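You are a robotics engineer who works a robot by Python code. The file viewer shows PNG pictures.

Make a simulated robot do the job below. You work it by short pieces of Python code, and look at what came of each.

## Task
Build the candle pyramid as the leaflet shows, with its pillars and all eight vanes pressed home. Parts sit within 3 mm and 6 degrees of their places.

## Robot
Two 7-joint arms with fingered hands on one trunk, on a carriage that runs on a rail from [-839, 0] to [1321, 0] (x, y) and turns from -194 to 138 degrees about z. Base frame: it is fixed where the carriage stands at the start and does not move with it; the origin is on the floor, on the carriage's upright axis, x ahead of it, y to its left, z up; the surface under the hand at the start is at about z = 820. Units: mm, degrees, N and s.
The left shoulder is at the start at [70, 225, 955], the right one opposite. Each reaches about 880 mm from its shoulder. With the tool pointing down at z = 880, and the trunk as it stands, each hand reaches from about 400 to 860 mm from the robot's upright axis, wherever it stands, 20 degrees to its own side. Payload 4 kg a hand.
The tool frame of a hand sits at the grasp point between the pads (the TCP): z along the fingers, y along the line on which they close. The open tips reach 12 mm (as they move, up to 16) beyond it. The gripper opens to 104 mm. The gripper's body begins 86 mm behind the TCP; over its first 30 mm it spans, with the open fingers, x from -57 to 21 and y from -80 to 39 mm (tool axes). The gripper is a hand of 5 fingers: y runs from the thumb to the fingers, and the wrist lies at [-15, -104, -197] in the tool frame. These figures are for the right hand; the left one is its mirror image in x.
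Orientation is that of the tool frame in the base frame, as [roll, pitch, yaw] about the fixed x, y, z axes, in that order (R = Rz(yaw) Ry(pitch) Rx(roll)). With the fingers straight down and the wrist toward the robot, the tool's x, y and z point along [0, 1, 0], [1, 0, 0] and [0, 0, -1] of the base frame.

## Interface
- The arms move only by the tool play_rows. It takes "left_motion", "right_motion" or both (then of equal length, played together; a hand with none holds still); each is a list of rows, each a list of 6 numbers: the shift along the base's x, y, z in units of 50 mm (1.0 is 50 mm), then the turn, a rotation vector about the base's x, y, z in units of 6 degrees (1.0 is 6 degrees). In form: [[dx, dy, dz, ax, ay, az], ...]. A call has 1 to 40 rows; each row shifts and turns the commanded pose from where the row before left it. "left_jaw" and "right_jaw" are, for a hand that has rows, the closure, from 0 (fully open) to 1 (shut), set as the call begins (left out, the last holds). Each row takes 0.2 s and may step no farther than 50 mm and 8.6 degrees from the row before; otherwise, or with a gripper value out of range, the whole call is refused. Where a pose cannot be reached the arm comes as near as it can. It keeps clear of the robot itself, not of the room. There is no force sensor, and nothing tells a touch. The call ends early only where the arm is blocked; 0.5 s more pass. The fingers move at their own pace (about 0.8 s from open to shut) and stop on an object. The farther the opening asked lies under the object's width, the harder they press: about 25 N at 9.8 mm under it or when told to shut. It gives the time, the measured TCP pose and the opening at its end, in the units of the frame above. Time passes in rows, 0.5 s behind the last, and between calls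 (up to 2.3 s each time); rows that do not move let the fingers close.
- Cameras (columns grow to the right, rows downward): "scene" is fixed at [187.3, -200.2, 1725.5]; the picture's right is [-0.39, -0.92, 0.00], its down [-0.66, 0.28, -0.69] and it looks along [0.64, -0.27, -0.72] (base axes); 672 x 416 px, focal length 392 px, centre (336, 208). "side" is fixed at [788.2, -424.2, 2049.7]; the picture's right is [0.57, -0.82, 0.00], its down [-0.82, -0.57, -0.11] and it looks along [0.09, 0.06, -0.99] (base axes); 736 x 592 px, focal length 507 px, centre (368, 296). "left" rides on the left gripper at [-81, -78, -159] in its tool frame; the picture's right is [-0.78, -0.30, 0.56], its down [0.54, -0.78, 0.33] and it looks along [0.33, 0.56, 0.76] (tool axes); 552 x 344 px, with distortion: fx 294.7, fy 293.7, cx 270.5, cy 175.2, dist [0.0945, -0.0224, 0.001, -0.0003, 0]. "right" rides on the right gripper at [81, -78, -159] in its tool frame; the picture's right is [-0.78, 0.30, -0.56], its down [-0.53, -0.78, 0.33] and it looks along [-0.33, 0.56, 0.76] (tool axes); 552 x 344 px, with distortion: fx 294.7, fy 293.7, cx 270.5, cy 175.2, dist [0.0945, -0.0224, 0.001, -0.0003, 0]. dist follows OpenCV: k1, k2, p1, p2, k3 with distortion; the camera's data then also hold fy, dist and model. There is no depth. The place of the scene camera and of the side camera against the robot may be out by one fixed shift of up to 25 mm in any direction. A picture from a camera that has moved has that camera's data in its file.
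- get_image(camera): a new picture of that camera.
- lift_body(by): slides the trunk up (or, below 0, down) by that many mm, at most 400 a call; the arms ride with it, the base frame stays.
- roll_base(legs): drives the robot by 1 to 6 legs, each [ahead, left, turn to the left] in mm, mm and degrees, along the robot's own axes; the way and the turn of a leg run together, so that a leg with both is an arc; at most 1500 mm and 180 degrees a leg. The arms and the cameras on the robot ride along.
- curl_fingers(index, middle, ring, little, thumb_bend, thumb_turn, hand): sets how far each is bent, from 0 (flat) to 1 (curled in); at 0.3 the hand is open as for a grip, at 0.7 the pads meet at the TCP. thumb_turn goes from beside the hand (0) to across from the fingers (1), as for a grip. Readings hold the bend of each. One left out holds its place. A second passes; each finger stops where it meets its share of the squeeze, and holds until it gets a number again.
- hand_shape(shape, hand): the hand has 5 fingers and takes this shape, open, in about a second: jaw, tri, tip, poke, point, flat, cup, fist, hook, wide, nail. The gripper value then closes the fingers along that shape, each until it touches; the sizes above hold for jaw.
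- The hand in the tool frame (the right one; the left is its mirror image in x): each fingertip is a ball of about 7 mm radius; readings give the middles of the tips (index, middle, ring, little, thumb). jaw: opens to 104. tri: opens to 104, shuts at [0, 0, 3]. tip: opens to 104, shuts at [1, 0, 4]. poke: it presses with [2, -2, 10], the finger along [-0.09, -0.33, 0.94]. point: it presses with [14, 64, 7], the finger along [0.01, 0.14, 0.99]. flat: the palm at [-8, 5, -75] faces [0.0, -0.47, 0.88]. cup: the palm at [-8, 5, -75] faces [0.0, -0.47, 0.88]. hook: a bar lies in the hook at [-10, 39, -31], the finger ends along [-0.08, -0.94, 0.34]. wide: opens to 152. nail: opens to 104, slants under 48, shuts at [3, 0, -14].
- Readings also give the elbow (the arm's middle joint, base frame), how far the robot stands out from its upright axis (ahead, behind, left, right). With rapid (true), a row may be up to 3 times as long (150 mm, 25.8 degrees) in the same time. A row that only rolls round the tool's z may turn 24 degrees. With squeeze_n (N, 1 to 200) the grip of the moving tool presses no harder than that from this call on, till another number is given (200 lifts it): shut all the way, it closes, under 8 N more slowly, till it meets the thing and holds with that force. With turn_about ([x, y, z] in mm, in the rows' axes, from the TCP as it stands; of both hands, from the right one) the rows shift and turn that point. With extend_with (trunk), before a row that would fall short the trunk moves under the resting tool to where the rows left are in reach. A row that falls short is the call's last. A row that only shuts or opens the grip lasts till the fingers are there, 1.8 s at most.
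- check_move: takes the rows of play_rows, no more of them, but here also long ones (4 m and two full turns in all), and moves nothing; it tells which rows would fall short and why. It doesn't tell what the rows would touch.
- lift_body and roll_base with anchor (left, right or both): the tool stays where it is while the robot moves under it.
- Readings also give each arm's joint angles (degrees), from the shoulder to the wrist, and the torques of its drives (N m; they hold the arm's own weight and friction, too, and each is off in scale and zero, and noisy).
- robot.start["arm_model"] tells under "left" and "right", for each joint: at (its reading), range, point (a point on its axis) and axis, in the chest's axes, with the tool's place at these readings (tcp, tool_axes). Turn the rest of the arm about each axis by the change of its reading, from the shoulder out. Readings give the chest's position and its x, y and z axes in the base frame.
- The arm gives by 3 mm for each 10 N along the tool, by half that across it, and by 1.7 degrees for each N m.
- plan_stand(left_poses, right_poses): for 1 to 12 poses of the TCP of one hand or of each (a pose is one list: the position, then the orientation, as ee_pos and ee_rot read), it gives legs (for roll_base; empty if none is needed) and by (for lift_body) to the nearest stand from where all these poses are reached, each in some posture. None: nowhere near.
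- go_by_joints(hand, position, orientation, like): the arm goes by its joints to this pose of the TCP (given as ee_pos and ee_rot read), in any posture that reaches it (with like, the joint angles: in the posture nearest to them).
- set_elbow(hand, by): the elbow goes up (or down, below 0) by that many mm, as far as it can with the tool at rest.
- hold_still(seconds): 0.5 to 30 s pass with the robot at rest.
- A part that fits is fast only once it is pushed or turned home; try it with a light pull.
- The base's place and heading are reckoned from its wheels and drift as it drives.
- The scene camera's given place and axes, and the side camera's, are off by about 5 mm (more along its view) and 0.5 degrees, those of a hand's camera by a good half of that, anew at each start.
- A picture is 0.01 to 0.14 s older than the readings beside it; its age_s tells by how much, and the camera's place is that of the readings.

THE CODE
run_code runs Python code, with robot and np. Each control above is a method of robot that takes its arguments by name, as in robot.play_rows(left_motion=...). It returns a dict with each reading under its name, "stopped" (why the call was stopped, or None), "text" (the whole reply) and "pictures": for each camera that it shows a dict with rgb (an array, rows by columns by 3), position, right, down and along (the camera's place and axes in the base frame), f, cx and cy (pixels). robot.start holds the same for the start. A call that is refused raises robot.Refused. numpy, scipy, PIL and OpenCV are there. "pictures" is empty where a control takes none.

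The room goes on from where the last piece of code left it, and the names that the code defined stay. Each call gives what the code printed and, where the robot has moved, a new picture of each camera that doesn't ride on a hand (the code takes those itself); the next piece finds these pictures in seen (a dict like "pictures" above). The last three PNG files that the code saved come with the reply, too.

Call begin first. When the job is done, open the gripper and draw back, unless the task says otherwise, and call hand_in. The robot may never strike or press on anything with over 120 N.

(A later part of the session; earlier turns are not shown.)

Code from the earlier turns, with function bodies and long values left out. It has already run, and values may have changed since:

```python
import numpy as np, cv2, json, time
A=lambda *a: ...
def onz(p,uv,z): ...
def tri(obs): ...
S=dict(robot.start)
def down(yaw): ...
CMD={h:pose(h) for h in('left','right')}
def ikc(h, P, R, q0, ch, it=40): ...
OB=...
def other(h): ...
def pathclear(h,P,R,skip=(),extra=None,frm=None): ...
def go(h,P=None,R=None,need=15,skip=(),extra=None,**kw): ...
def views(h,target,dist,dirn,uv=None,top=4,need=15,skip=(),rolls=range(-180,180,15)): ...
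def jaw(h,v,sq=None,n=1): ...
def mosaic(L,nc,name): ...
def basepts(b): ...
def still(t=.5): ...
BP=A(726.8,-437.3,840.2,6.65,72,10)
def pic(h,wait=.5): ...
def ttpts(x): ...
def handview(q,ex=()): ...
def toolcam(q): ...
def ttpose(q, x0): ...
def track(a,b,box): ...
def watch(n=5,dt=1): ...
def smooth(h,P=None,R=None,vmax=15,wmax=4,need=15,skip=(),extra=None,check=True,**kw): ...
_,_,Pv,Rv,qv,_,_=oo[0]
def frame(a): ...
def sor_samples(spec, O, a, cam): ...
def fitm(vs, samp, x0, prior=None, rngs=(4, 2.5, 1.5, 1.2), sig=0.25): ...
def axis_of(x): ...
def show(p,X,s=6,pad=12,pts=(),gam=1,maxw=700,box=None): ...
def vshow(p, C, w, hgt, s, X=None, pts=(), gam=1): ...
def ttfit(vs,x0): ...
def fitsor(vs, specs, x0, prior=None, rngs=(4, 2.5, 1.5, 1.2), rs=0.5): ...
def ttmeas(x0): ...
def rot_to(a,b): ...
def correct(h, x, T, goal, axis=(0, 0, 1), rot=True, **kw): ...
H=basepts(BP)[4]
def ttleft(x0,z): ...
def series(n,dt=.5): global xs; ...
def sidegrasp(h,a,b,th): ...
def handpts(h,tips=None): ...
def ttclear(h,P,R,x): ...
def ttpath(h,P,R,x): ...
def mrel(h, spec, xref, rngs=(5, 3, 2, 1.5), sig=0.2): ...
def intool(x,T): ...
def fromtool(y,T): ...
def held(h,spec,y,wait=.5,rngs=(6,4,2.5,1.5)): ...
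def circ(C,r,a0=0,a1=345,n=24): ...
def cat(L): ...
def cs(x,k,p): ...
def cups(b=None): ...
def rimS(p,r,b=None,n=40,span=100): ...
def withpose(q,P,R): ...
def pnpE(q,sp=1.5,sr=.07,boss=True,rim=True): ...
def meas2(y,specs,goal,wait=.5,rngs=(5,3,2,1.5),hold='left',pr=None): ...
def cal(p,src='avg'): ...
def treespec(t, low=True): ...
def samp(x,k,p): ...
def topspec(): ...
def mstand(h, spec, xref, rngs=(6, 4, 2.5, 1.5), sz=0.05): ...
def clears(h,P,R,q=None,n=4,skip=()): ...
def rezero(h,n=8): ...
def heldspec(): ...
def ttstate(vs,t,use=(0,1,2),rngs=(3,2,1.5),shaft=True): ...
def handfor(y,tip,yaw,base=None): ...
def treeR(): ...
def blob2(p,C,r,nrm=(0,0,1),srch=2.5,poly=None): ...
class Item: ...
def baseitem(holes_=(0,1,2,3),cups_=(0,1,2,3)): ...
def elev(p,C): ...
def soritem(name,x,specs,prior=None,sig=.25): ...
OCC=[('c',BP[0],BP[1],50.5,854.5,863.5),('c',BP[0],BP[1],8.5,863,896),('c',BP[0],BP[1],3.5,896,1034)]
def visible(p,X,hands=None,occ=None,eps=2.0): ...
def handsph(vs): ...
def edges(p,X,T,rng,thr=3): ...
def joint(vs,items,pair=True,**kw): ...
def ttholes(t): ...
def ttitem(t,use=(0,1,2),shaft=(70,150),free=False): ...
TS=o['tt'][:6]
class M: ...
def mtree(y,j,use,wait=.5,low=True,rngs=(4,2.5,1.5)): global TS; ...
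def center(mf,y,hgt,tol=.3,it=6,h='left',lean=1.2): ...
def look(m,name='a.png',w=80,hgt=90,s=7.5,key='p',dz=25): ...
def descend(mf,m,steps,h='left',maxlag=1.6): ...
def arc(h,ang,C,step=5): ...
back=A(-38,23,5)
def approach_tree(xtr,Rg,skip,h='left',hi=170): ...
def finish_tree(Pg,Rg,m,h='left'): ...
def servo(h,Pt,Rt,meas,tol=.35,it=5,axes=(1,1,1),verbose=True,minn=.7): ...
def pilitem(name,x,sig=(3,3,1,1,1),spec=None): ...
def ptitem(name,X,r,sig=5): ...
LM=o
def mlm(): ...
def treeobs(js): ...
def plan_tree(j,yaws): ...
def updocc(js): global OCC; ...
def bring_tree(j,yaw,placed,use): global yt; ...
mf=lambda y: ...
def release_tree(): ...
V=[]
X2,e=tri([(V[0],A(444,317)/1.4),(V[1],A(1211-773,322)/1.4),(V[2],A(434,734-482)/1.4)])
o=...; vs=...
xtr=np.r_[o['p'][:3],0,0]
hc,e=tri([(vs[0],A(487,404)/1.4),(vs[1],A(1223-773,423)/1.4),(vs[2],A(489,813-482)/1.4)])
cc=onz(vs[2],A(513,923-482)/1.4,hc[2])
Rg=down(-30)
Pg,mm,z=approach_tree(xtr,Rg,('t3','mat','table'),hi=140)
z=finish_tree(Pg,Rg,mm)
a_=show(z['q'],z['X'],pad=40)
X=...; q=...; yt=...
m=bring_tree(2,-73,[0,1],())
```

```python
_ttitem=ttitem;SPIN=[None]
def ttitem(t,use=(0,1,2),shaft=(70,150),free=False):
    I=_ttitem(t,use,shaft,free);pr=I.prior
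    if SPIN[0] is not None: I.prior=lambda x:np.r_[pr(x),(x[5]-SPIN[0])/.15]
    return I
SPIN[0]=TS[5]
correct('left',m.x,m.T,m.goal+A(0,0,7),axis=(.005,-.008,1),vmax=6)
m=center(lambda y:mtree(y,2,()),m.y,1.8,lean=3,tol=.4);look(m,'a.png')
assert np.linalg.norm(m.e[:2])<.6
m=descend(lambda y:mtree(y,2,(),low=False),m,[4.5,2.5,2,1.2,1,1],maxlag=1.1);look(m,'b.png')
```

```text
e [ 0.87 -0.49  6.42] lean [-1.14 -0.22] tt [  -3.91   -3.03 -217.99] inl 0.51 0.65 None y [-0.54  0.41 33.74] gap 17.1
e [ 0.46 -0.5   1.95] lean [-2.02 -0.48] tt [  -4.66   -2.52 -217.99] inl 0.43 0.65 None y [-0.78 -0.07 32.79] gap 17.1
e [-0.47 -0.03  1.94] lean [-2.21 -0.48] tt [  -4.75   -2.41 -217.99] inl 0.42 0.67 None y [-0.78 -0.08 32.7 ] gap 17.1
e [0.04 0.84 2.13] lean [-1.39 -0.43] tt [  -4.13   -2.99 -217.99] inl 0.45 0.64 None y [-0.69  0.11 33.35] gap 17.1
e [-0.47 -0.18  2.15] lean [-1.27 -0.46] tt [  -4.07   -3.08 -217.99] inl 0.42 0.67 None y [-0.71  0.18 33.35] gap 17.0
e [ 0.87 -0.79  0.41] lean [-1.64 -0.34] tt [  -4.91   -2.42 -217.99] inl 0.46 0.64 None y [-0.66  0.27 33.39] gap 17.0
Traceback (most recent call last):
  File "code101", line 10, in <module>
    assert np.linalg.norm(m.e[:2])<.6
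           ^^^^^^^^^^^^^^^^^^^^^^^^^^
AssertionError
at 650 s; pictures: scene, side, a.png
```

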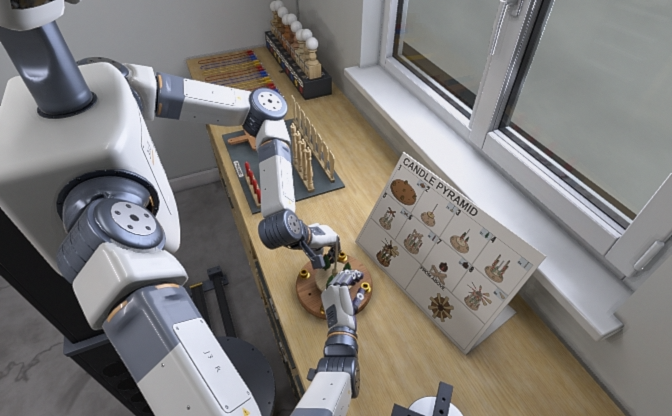

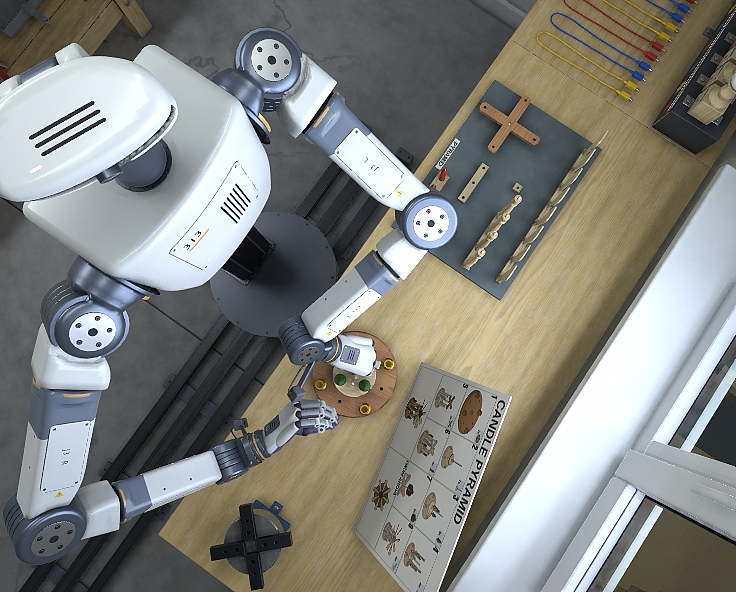

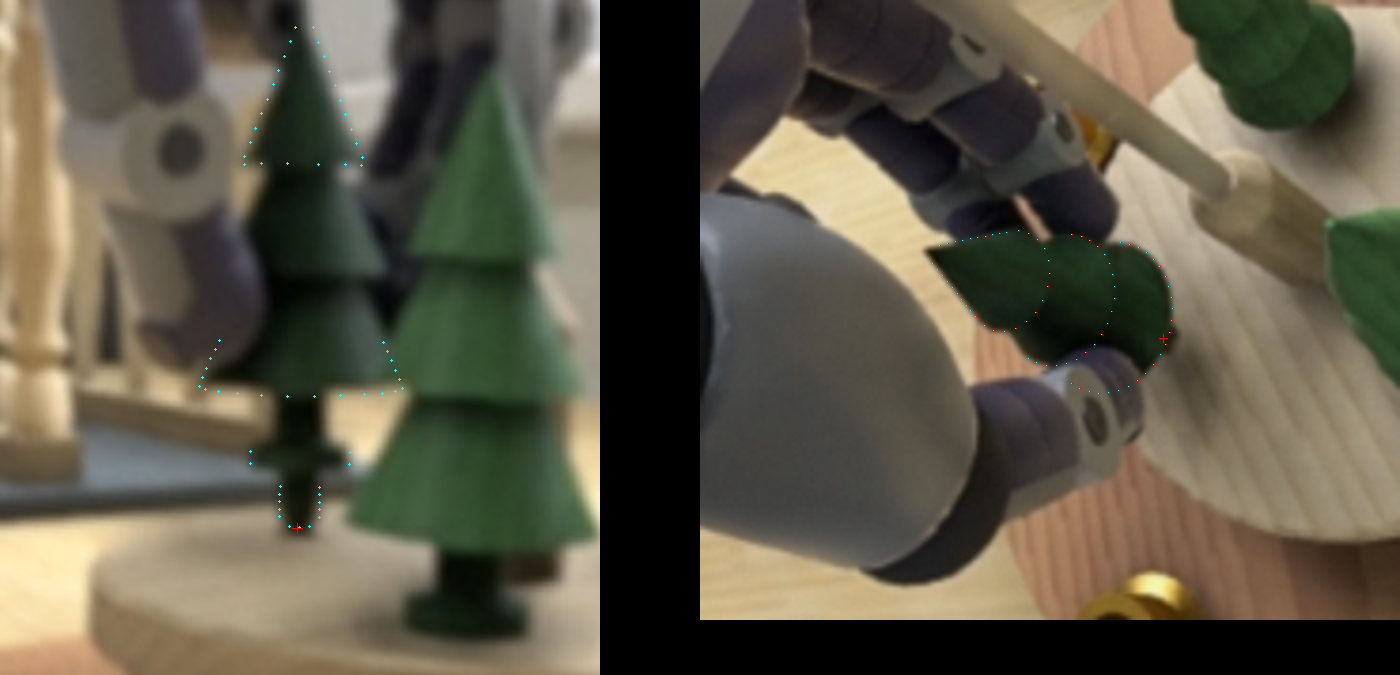

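```python
LEAN=[None]
def ttitem(t,use=(0,1,2),shaft=(70,150),free=False):
    I=_ttitem(t,use,shaft,free);pr=I.prior
    I.prior=lambda x:np.r_[pr(x),[] if SPIN[0] is None else [(x[5]-SPIN[0])/.15],[] if LEAN[0] is None else (x[3:5]-LEAN[0])/.05]
    return I
LEAN[0]=A(-3.89,-3.14);TS[3:5]=LEAN[0]
m=center(lambda y:mtree(y,2,()),m.y,1.8,lean=3,tol=.4,it=7)
assert np.linalg.norm(m.e[:2])<.6
m=descend(lambda y:mtree(y,2,(),low=False),m,[4.5],maxlag=1.1);LEAN[0]=None;SPIN[0]=None
if m.lag<1.1: m=descend(lambda y:mtree(y,2,(),low=False),m,[2.5,2,1.2,1,1],maxlag=1.1)
look(m,'b.png')
```

```text
e [ 0.56 -0.61  0.61] lean [-0.36 -0.64] tt [  -3.9    -3.14 -217.99] inl 0.52 0.63 None y [-0.66  0.34 33.99] gap 17.0
e [-0.09  0.8   2.31] lean [-1.15 -0.47] tt [  -3.89   -3.14 -217.99] inl 0.45 0.67 None y [-0.72  0.16 33.32] gap 17.0
e [-0.04 -0.45  2.39] lean [-1.61 -0.54] tt [  -3.89   -3.14 -217.99] inl 0.38 0.68 None y [-0.73  0.08 33.09] gap 17.0
e [-0.39 -0.25  0.86] lean [-1.25 -0.11] tt [  -3.89   -3.14 -217.99] inl 0.54 0.63 None y [-0.68  0.32 33.59] gap 17.0
e [-0.17 -0.52  2.2 ] lean [-1.26 -0.66] tt [  -3.89   -3.14 -217.99] inl 0.37 0.64 None y [-0.79  0.11 33.29] gap 17.0
e [0.16 0.42 2.44] lean [-1.81 -0.33] tt [  -3.89   -3.14 -217.99] inl 0.49 0.69 None y [-0.9   0.08 32.94] gap 17.0
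e [0.18 0.37 2.46] lean [-1.76 -0.37] tt [  -3.89   -3.14 -217.99] inl 0.52 0.67 None y [-0.84  0.13 33.03] gap 17.0
e [ 0.53 -0.34 -2.7 ] lean [-1.3   0.09] tt [  -3.89   -1.8  -217.99] inl 0.46 0.63 None y [-0.65  0.51 33.97] gap 17.0
   lag -0.66
e [ 0.04  0.13 -6.62] lean [ 1.27 -3.63] tt [  -4.53   -1.15 -217.99] inl 0.44 0.6 None y [-0.71  0.05 34.28] gap 17.8
   lag -1.42
e [ 0.17  0.18 -8.03] lean [-0.34 -4.17] tt [  -5.36   -0.35 -217.99] inl 0.42 0.67 None y [-1.09 -0.63 32.88] gap 18.3
   lag -0.83
e [-0.7   0.67 -7.31] lean [-1.33 -4.4 ] tt [  -2.26   -0.89 -217.99] inl 0.37 0.65 None y [-0.76 -0.61 32.84] gap 18.4
   lag 1.10
e [-0.66  0.74 -7.32] lean [-1.53 -4.54] tt [  -0.18   -0.57 -217.99] inl 0.38 0.63 None y [-0.74 -0.66 32.83] gap 18.4
   lag 2.09
at 663 s; pictures: scene, side, b.png
```

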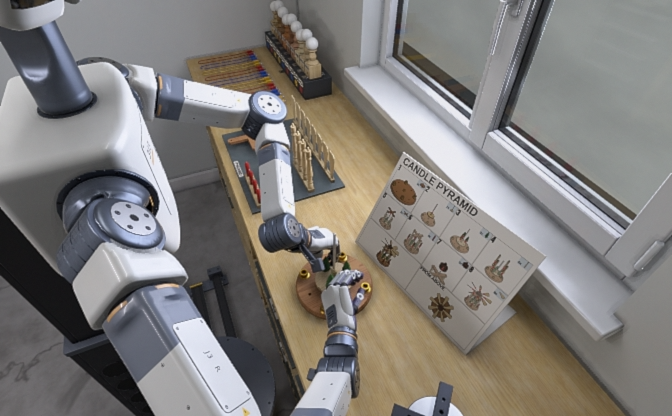

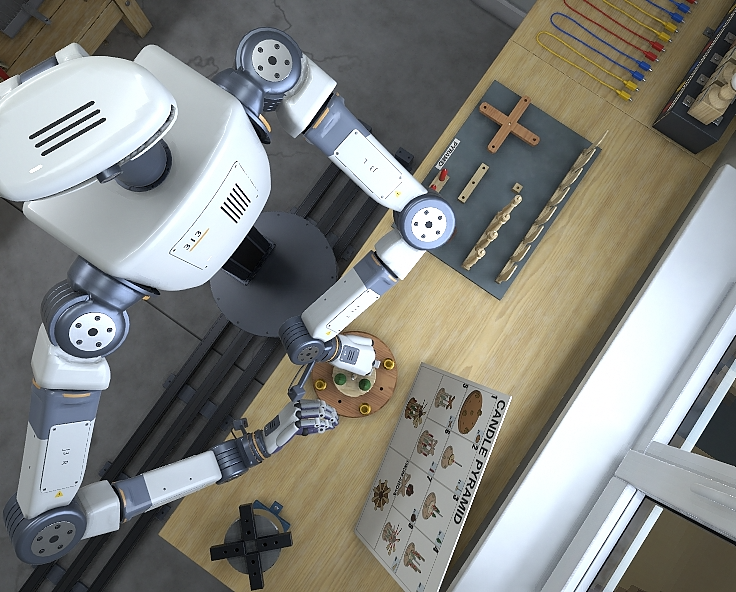

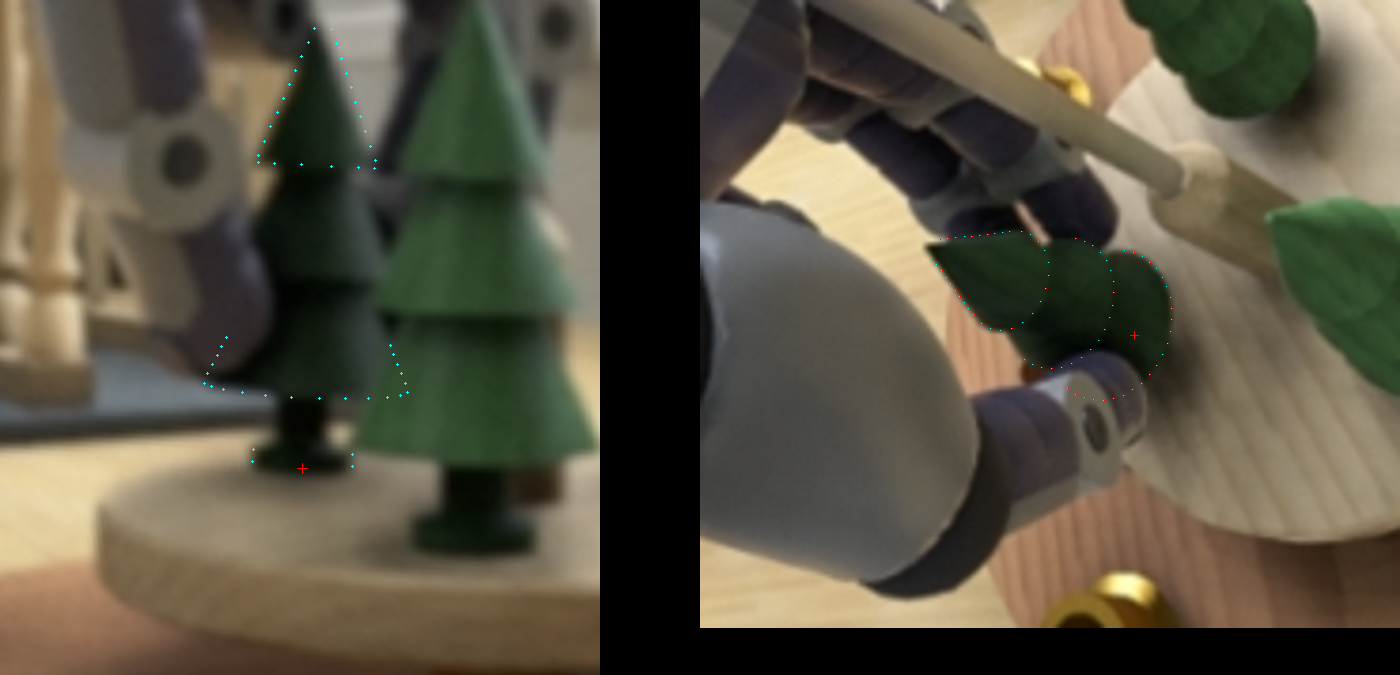

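```python
jaw('left',.62)
out=CMD['left'][1][:,0]*1.;out[2]=0
smooth('left',CMD['left'][0]+out*6+A(0,0,20),check=False,vmax=6)
smooth('left',CMD['left'][0]+out*15+A(0,0,40),check=False,vmax=10)
smooth('left',CMD['left'][0]+out*40+A(0,0,20),need=5,vmax=20)
still();vs=[pnpE(pic(h,0)) for h in('right','left')];updocc([])
def treeitem(j): 
    x=np.r_[ttholes(TS)[j]-A(0,0,7.5),TS[3:5]];return soritem('t%d'%j,x,lambda p:[e for i,e in enumerate(treeR()) if i not in(4,6)] if p['cam']=='right' else heldspec())
vs,o=joint(vs,[baseitem(),ttitem(TS,())]+[treeitem(j) for j in range(3)],rngs=(6,4,2.5,1.5));TS=o['tt'];print(TS,o['inl'])
for j in range(3):
    d=o['t%d'%j][:3]-TS[:3];a=axis_of(TS);print(j,'height over disc',round(d@a-29,2),'radius',np.linalg.norm(d-(d@a)*a).round(2),'az',np.degrees(np.arctan2(d[1],d[0])).round(1),'lean',o['t%d'%j][3:]-TS[3:5])
mosaic([vshow(vs[0],H+A(0,0,40),130,110,5.5),show(vs[1],o['X'][1]['tt'],pad=20)],2,'a.png')
```

```text
[ 726.84 -437.26  834.21   -0.12    0.54 -217.99] {'r.base': 0.42, 'r.base.b': ([1, 2], 0.51), 'l.base': 0.69, 'l.base.b': ([0, 1], 0.15), 'r.tt': 0.53, 'l.tt': 0.8, 'r.t0': 0.73, 'l.t0': 0.45, 'r.t1': 0.67, 'l.t1': 0.6, 'r.t2': 0.5, 'l.t2': 0.81}
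0 height over disc -6.66 radius 31.71 az 141.1 lean [-6.09  1.83]
1 height over disc -7.91 radius 32.86 az -97.8 lean [0.44 0.04]
2 height over disc -7.42 radius 32.97 az 22.9 lean [-0.37 -0.38]
at 670 s; pictures: scene, side, a.png
```

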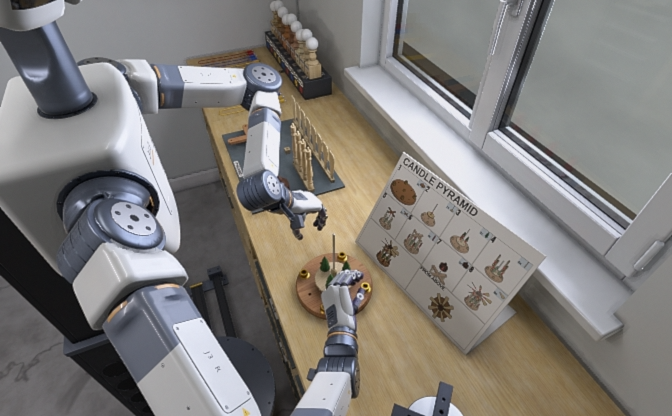

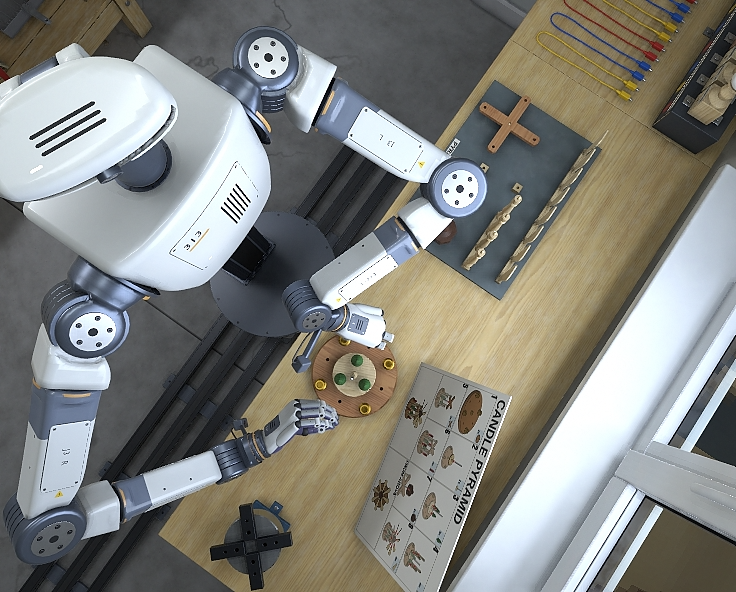

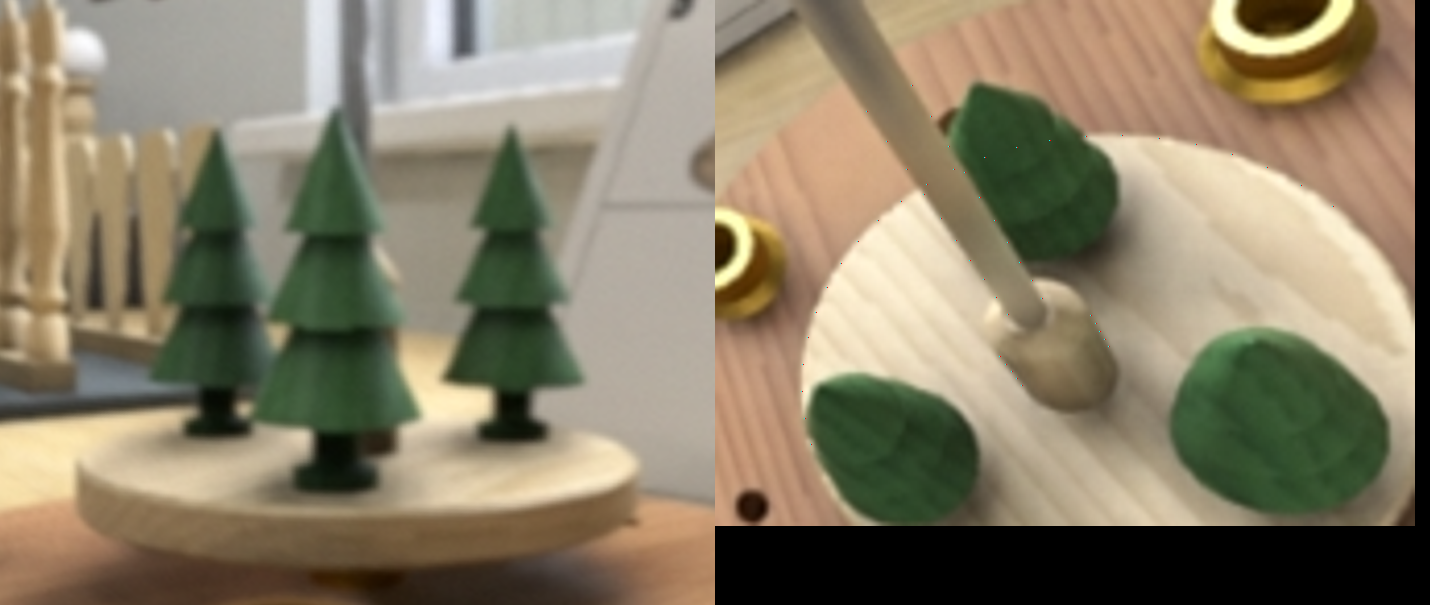

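```python
for k in list(OB):
    if k.startswith('tr'):del OB[k]
OB['trees']=('c',BP[0],BP[1],48,893);OB['treetops']=('c',BP[0],BP[1],42,926)
updocc([0,1,2]);OCC0=list(OCC)
PX=[A(1095.5,-508.9,841.4,0,0),LM['p1'],LM['p2'],LM['p3']]
def mpil(j,js):
    q=pic('left');(z,),o=joint([q],[pilitem('p%d'%k,PX[k],sig=(.02,)*5) for k in js]+[ptitem('blk',LM['blk'],3.2,.02)],pair=False,sp=1,rngs=(5,3,2,1.5))
    z['n']=o['inl']['l.p%d'%j];z['o']=o;return z
def pick_pillar(j,yaw=-90):
    Rg=down(yaw);Pg=PX[j][:3]+A(0,0,145.5)-Rg@A(0,1.2,0);js=list(range(max(0,j-2),j+1))
    jaw('left',.66,sq=7)
    go('left',Pg+A(0,0,70),Rg)
    q=pic('left');(z,),o=joint([q],[pilitem('p%d'%k,PX[k],sig=(1.5,1.5,.1,.3,.3)) for k in js]+[ptitem('blk',LM['blk'],3.2,.02)],pair=False,sp=.6,rngs=(5,3,2,1.5))
    for k in js: print(k,o['p%d'%k]-PX[k]);PX[k]=o['p%d'%k]
    Pg=PX[j][:3]+axis_of(PX[j])*145.5-Rg@A(0,1.2,0);mm=lambda:mpil(j,js)
    print(pathclear('left',Pg,Rg,skip=('p%d'%j,'pp%d'%j)))
    smooth('left',Pg+A(0,0,32),check=False,vmax=10)
    z=servo('left',Pg+A(0,0,32),Rg,mm,tol=.9,it=3,minn=.45)
    smooth('left',CMD['left'][0]+A(0,0,-32),check=False,vmax=8)
    z=servo('left',Pg,Rg,mm,tol=.6,it=4,minn=.4)
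    return z,Pg
go('left',(900,-430,1100),down(-85))
z,Pg=pick_pillar(3)
mosaic([show(z,z['o']['X'][0]['p3'],pad=40)],1,'a.png')
```

```text
1 [ 0.01 -4.   -0.01  0.32  2.75]
2 [ 0.96 -0.16  0.   -0.36  0.21]
3 [0.2  0.13 0.02 0.06 0.  ]
((np.float64(26.9), 'p2'), np.float64(497.5))
servo 0 [-1.67 -1.04  0.9 ] [-0.13 -0.12  0.26] 0.66
servo 1 [-0.    0.45  0.12] [-0.07 -0.16  0.23] 0.74
servo 0 [ 0.12  0.45 -0.39] [-0.13 -0.16  0.33] 0.71
servo 1 [ 0.01  0.49 -0.55] [-0.13 -0.16  0.31] 0.72
servo 2 [-0.41 -0.52  0.7 ] [-0.11 -0.14  0.29] 0.75
servo 3 [-0.02  0.45 -0.65] [-0.08 -0.13  0.36] 0.72
at 684 s; pictures: scene, side, a.png
```

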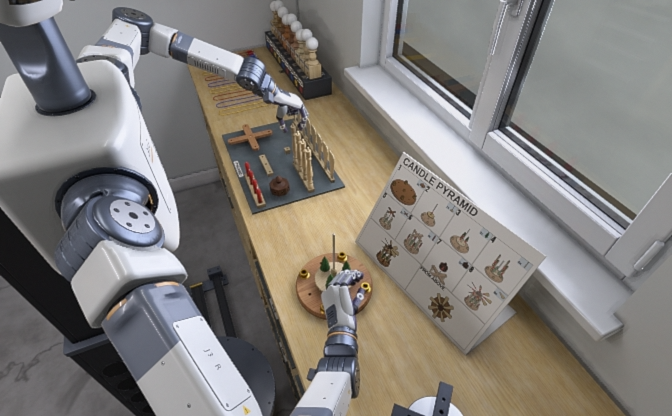

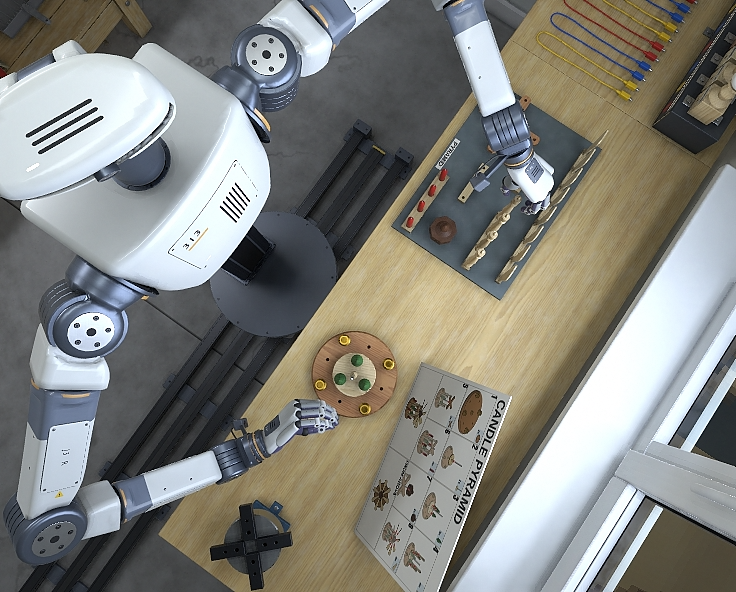

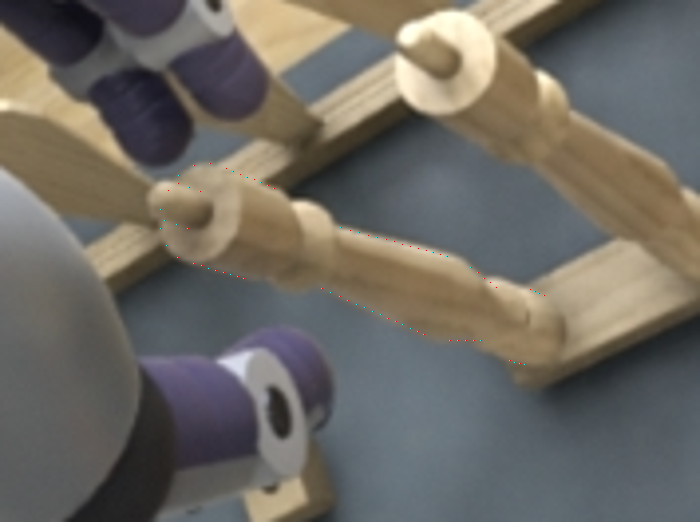

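```python
PX[1]=LM['p1'].copy();PX[2]=LM['p2'].copy()
PHL=[('s',2,12,9,9,5),('s',36,54,6.6,8.7,6),('s',60,108,8.8,5.9,16),('s',135,150,8,8,6),('s',154,160,3,3,3),('c',152,8,100,260,8),('c',0,9,-60,60,6)]
def heldj(h,spec,y,wait=.5,gz=None,rngs=(7,4,2.5,1.5)):
    # held part in the own camera; the grip's height on it is taken as unchanged
    q=pic(h,wait);x0=fromtool(y,q['T'])
    pr=lambda x:np.r_[(intool(x,q['T'])[2]-y[2])/.5]
    (z,),o=joint([q],[soritem('p',x0,lambda p:spec,pr)],pair=False,sp=.001,sr=.0001,rngs=rngs);y=intool(o['p'],z['T'])
    print(round(S['time'],1),y[:3],(y[3:]*100).round(1),o['inl'],S[h+'_finger_gap'],q['tips'][[0,1,4]].ravel());return y,z,o['X'][0]['p']
def grip_pillar(j,z):
    y=intool(PX[j],z['T'])
    jaw('left',.8,sq=7);jaw('left',1,sq=7);still(.5);jaw('left',1,sq=12);y,q,X=heldj('left',PHL,y,1)
    smooth('left',CMD['left'][0]+A(0,0,22),check=False,vmax=4)
    for k in range(3): y,q,X=heldj('left',PHL,y,1)
    return y,q,X
yp,q,X=grip_pillar(3,z)
mosaic([show(q,X,pad=40)],1,'a.png')
```

```text
689.3 [ -1.13  -0.26 139.07] [  -1.6   -1.  -100. ] {'l.p': 0.73} 8.2 [ -7.6  11.1   2.9   8.8  10.7   4.2   0.  -10.    2.9]
692.4 [ -3.2   -1.36 138.92] [  -0.1   -0.4 -100. ] {'l.p': 0.73} 7.6 [ -7.6  11.1   2.9   8.8  10.7   4.2   1.4 -11.    3.1]
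693.4 [ -3.25  -1.43 138.75] [  -0.1   -0.4 -100. ] {'l.p': 0.71} 7.6 [ -7.6  11.1   2.9   8.8  10.7   4.2   1.4 -11.    3.1]
694.4 [ -5.16  -1.22 138.72] [   1.1   -0.6 -100. ] {'l.p': 0.73} 7.5 [ -8.1   9.7   3.5   8.8  10.7   4.2   1.4 -11.    3.1]
at 694 s; pictures: scene, side, a.png
```

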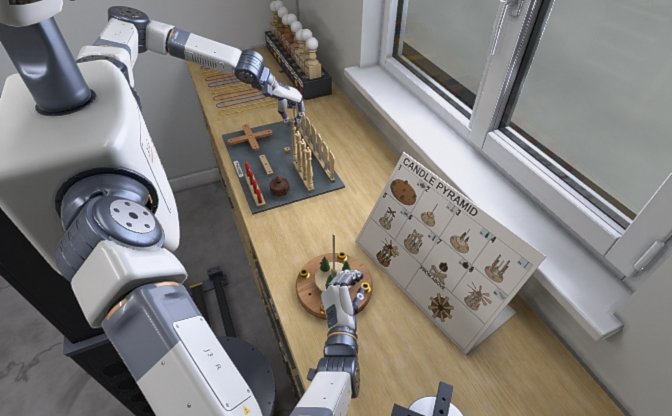

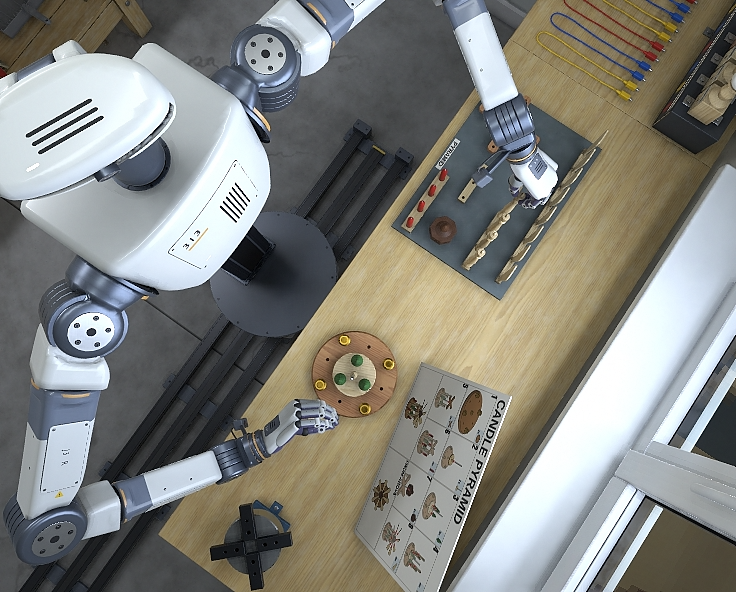

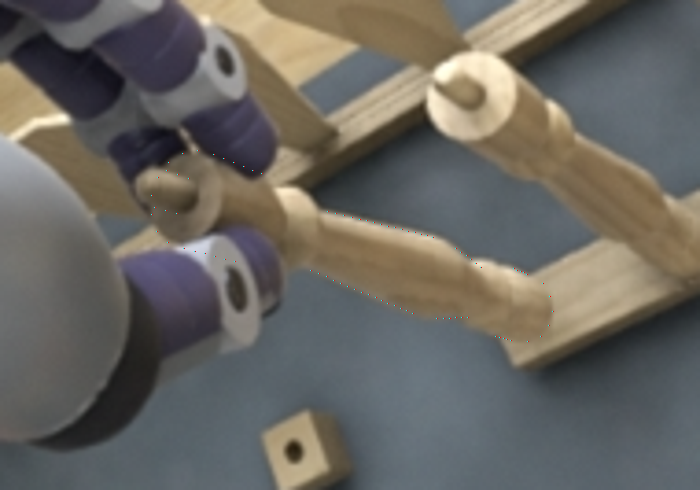

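```python
del OB['p3'],OB['pp3'];yp=np.r_[-3,-1,145.5,0,0,-1.]
HP=basepts(BP)[:4]
smooth('left',CMD['left'][0]+A(0,0,175),check=False,vmax=20)
smooth('left',(HP[3][0]+40,HP[3][1],1190),down(-125),vmax=25)
OB['hold']=('c',HP[3][0],HP[3][1],14,1010)
def bestview(h,target,dirs,dist=240,uv=(130,120),need=18,rolls=range(-120,1,15),occ=True):
    L=[]
    for d in dirs:
        for o_ in views(h,target,dist,d,uv=uv,need=need,rolls=rolls,top=0): L.append((np.abs(o_[4]-A(S[h+'_joint angles'])).max(),d)+o_)
    L.sort(key=lambda o:o[0])
    for l in L[:6]: print(round(l[0]),l[1],'m%.0f roll%d'%l[2:4],l[4].round(),l[6].round(),l[7],round(l[8]))
    return L
Lv_=bestview('right',HP[3]+A(0,0,12),[(1,-.3,-.3),(1,-.45,-.3),(1,-.15,-.35)],dist=260)
```

```text
44 (1, -0.45, -0.3) m56 roll-60 [ 646. -538.  954.] [ 31.  57. -64.  88.  -6.  40.  -1.] (np.float64(38.9), 'chuck') 188
45 (1, -0.45, -0.3) m50 roll-75 [ 659. -519.  967.] [ 30.  60. -65.  94.  -7.  38. -16.] (np.float64(41.3), 'hold') 175
48 (1, -0.45, -0.3) m45 roll-90 [ 671. -496.  974.] [ 28.  61. -65.  99. -10.  36. -29.] (np.float64(25.3), 'shaft') 174
52 (1, -0.3, -0.3) m63 roll-60 [ 652. -550.  955.] [ 36.  54. -65.  81. -14.  50.   6.] (np.float64(39.3), 'chuck') 185
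53 (1, -0.3, -0.3) m57 roll-75 [ 662. -529.  968.] [ 35.  57. -66.  87. -15.  48.  -8.] (np.float64(39.5), 'hold') 173
56 (1, -0.3, -0.3) m51 roll-90 [ 671. -505.  975.] [ 33.  59. -65.  93. -18.  46. -22.] (np.float64(29.8), 'hold') 173
at 704 s; pictures: scene, side
```

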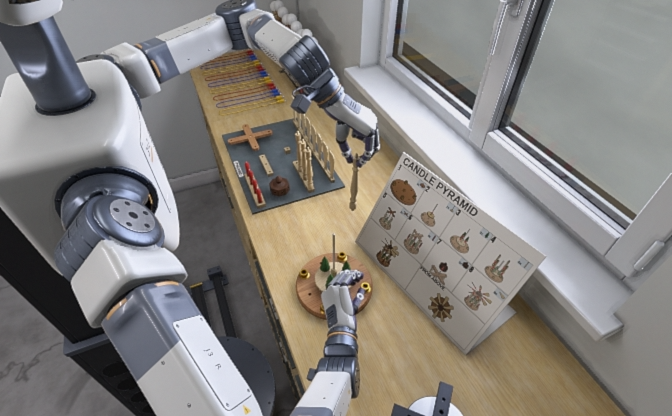

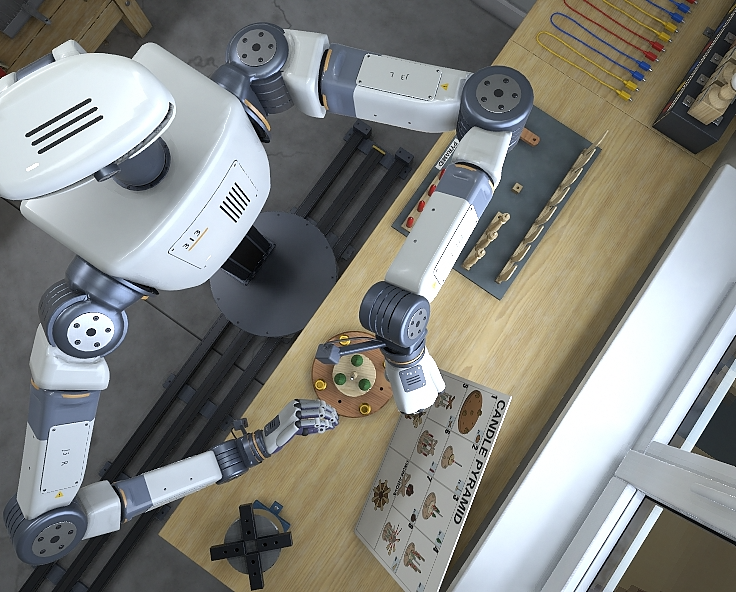

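```python
_,_,_,_,Pv3,Rv3,_,_,_=Lv_[0]
go('right',Pv3+A(-15,5,0),Rv3,quiet=False)
P,R=handfor(yp,HP[3]+A(0,0,35),-125)
del OB['hold'];EXP=np.array([[0,0,z,10] for z in range(10,165,15)])
smooth('left',P+A(0,0,150),R,extra=EXP,need=8);smooth('left',P,R,extra=EXP,need=8,vmax=15)
PHR=[('s',2,12,9,9,6),('s',36,54,6.6,8.7,6),('s',60,108,8.8,5.9,12),('s',15,18,8.2,6.6,2),('s',20.5,24.5,6.4,7.8,3),('c',0,9,-70,70,8)]
def mpl(y,j,wait=.5,rngs=(5,3,2,1.5),extra=(),h='left'):
    still(wait);vs=[pnpE(pic(c,0)) for c in('right','left')];k=1 if h=='left' else 0;x0=fromtool(y,vs[k]['T'])
    sp={other(h):PHR+list(extra),h:PHL}
    vs,o=joint(vs,[baseitem(holes_=FREE),soritem('p',x0,sp)],rngs=rngs)
    m=M();m.x=o['p'];m.goal=HP[j];m.vs=vs;m.T=vs[k]['T'];m.y=intool(m.x,m.T);m.o=o;m.e=m.x[:3]-m.goal
    m.tip=m.e-PEG*axis_of(m.x)
    print('e',m.e,'tip',m.tip[:2],'lean',m.x[3:],'inl',o['inl']['r.p'],o['inl']['l.p'],o['inl'].get('r.base.b'),o['inl'].get('l.base.b'),'y',m.y[:3],'gap',S[h+'_finger_gap']);return m
FREE=(0,1,2,3);PEG=12
m=mpl(yp,3,rngs=(8,5,3,2,1.5));m=mpl(m.y,3);look(m,w=70,hgt=100,s=7.5,dz=5)
```

```text
right pos [ 630.1 -533.7  954.1] rot [137.1  56.7  76.5] gap 9.4 q [  57.   61. -101.   88.   23.   45.  -22.] err [-0.74 -0.44 -0.1 ] [ 0.01 -0.1   0.27]
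e [ 1.72 -0.54 36.88] tip [ 1.69 -0.34] lean [ 0.2  -1.65] inl 0.74 0.63 ([2, 3], 0.83) ([2, 3], 0.29) y [ -0.65  -0.64 144.4 ] gap 7.0
e [ 1.73 -0.51 37.03] tip [ 1.71 -0.31] lean [ 0.2  -1.66] inl 0.73 0.66 ([2, 3], 0.97) ([2, 3], 0.32) y [ -0.67  -0.68 144.27] gap 7.0
at 711 s; pictures: scene, side, a.png
```

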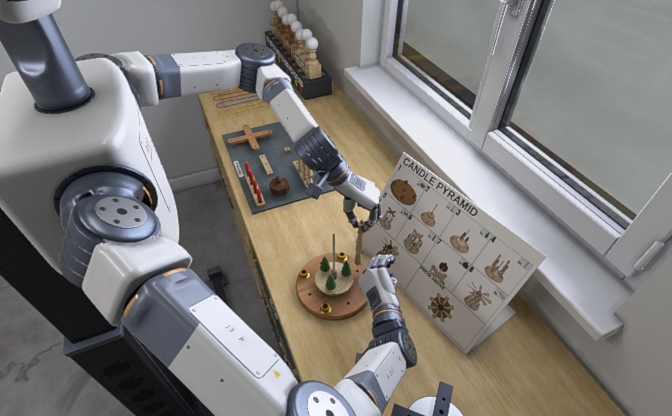

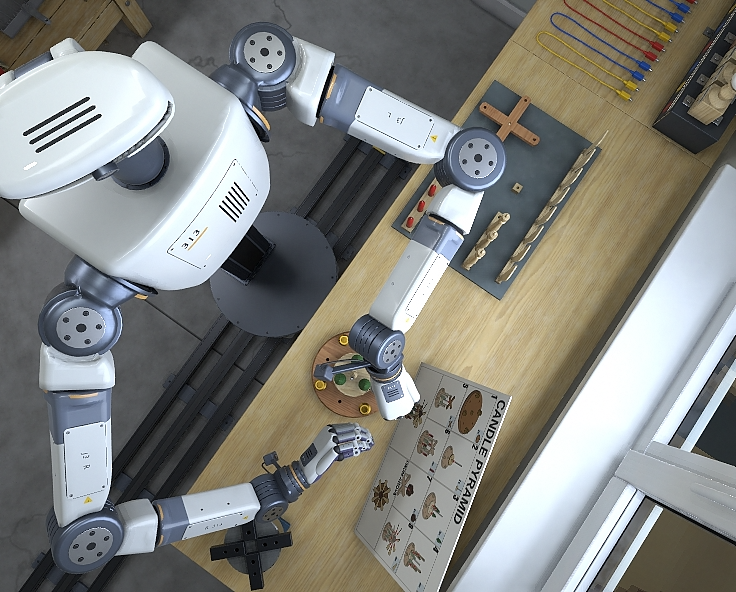

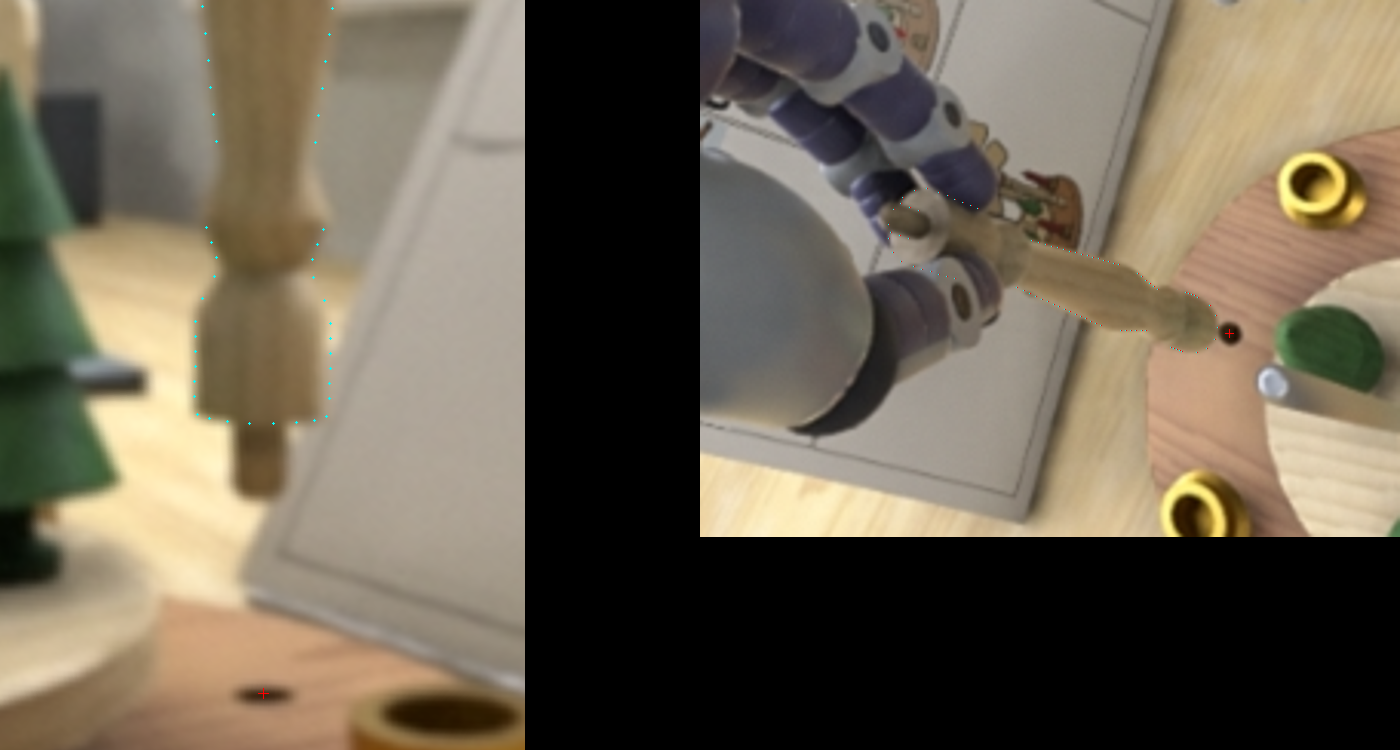

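```python
PEG=11;PEGS=[('s',-9.5,-2.5,3.65,3.65,6)]
def mpl2(j,peg=True,h='left'):
    def f(y):
        m=mpl(y,j,extra=PEGS if peg else (),h=h);m.e[:2]=m.tip[:2];return m
    return f
FREE=(0,1,2)
correct('left',m.x,m.T,m.goal+A(0,0,PEG+6),vmax=6)
m=center(mpl2(3),m.y,PEG+2,lean=1.2,tol=.45,it=8);look(m,w=50,hgt=60,s=10,dz=0)
if np.linalg.norm(m.e[:2])<.6:
    m=descend(mpl2(3,False),m,[5],maxlag=1.6);look(m,'b.png',w=50,hgt=60,s=10,dz=0)
```

```text
e [-0.32 -0.59 17.3 ] tip [-0.31 -0.59] lean [-0.12  0.05] inl 0.76 0.74 ([2], 1.09) ([2], 0.09) y [ -0.73  -0.73 143.87] gap 7.0
e [ 0.91  0.6  13.29] tip [0.92 0.59] lean [-0.12  0.06] inl 0.71 0.59 None ([2], 0.08) y [ -1.13  -1.23 143.74] gap 7.0
e [-0.42 -0.14 13.33] tip [-0.41 -0.11] lean [-0.09 -0.26] inl 0.77 0.66 None ([2], 0.03) y [ -1.01  -1.13 143.53] gap 7.0
e [-0.04 -0.39  6.97] tip [-0.03 -0.43] lean [-0.07  0.37] inl 0.62 0.66 ([2], 0.83) ([2], 0.17) y [ -0.86  -1.03 144.5 ] gap 5.7
   lag -1.37
at 718 s; pictures: scene, side, a.png, b.png
```

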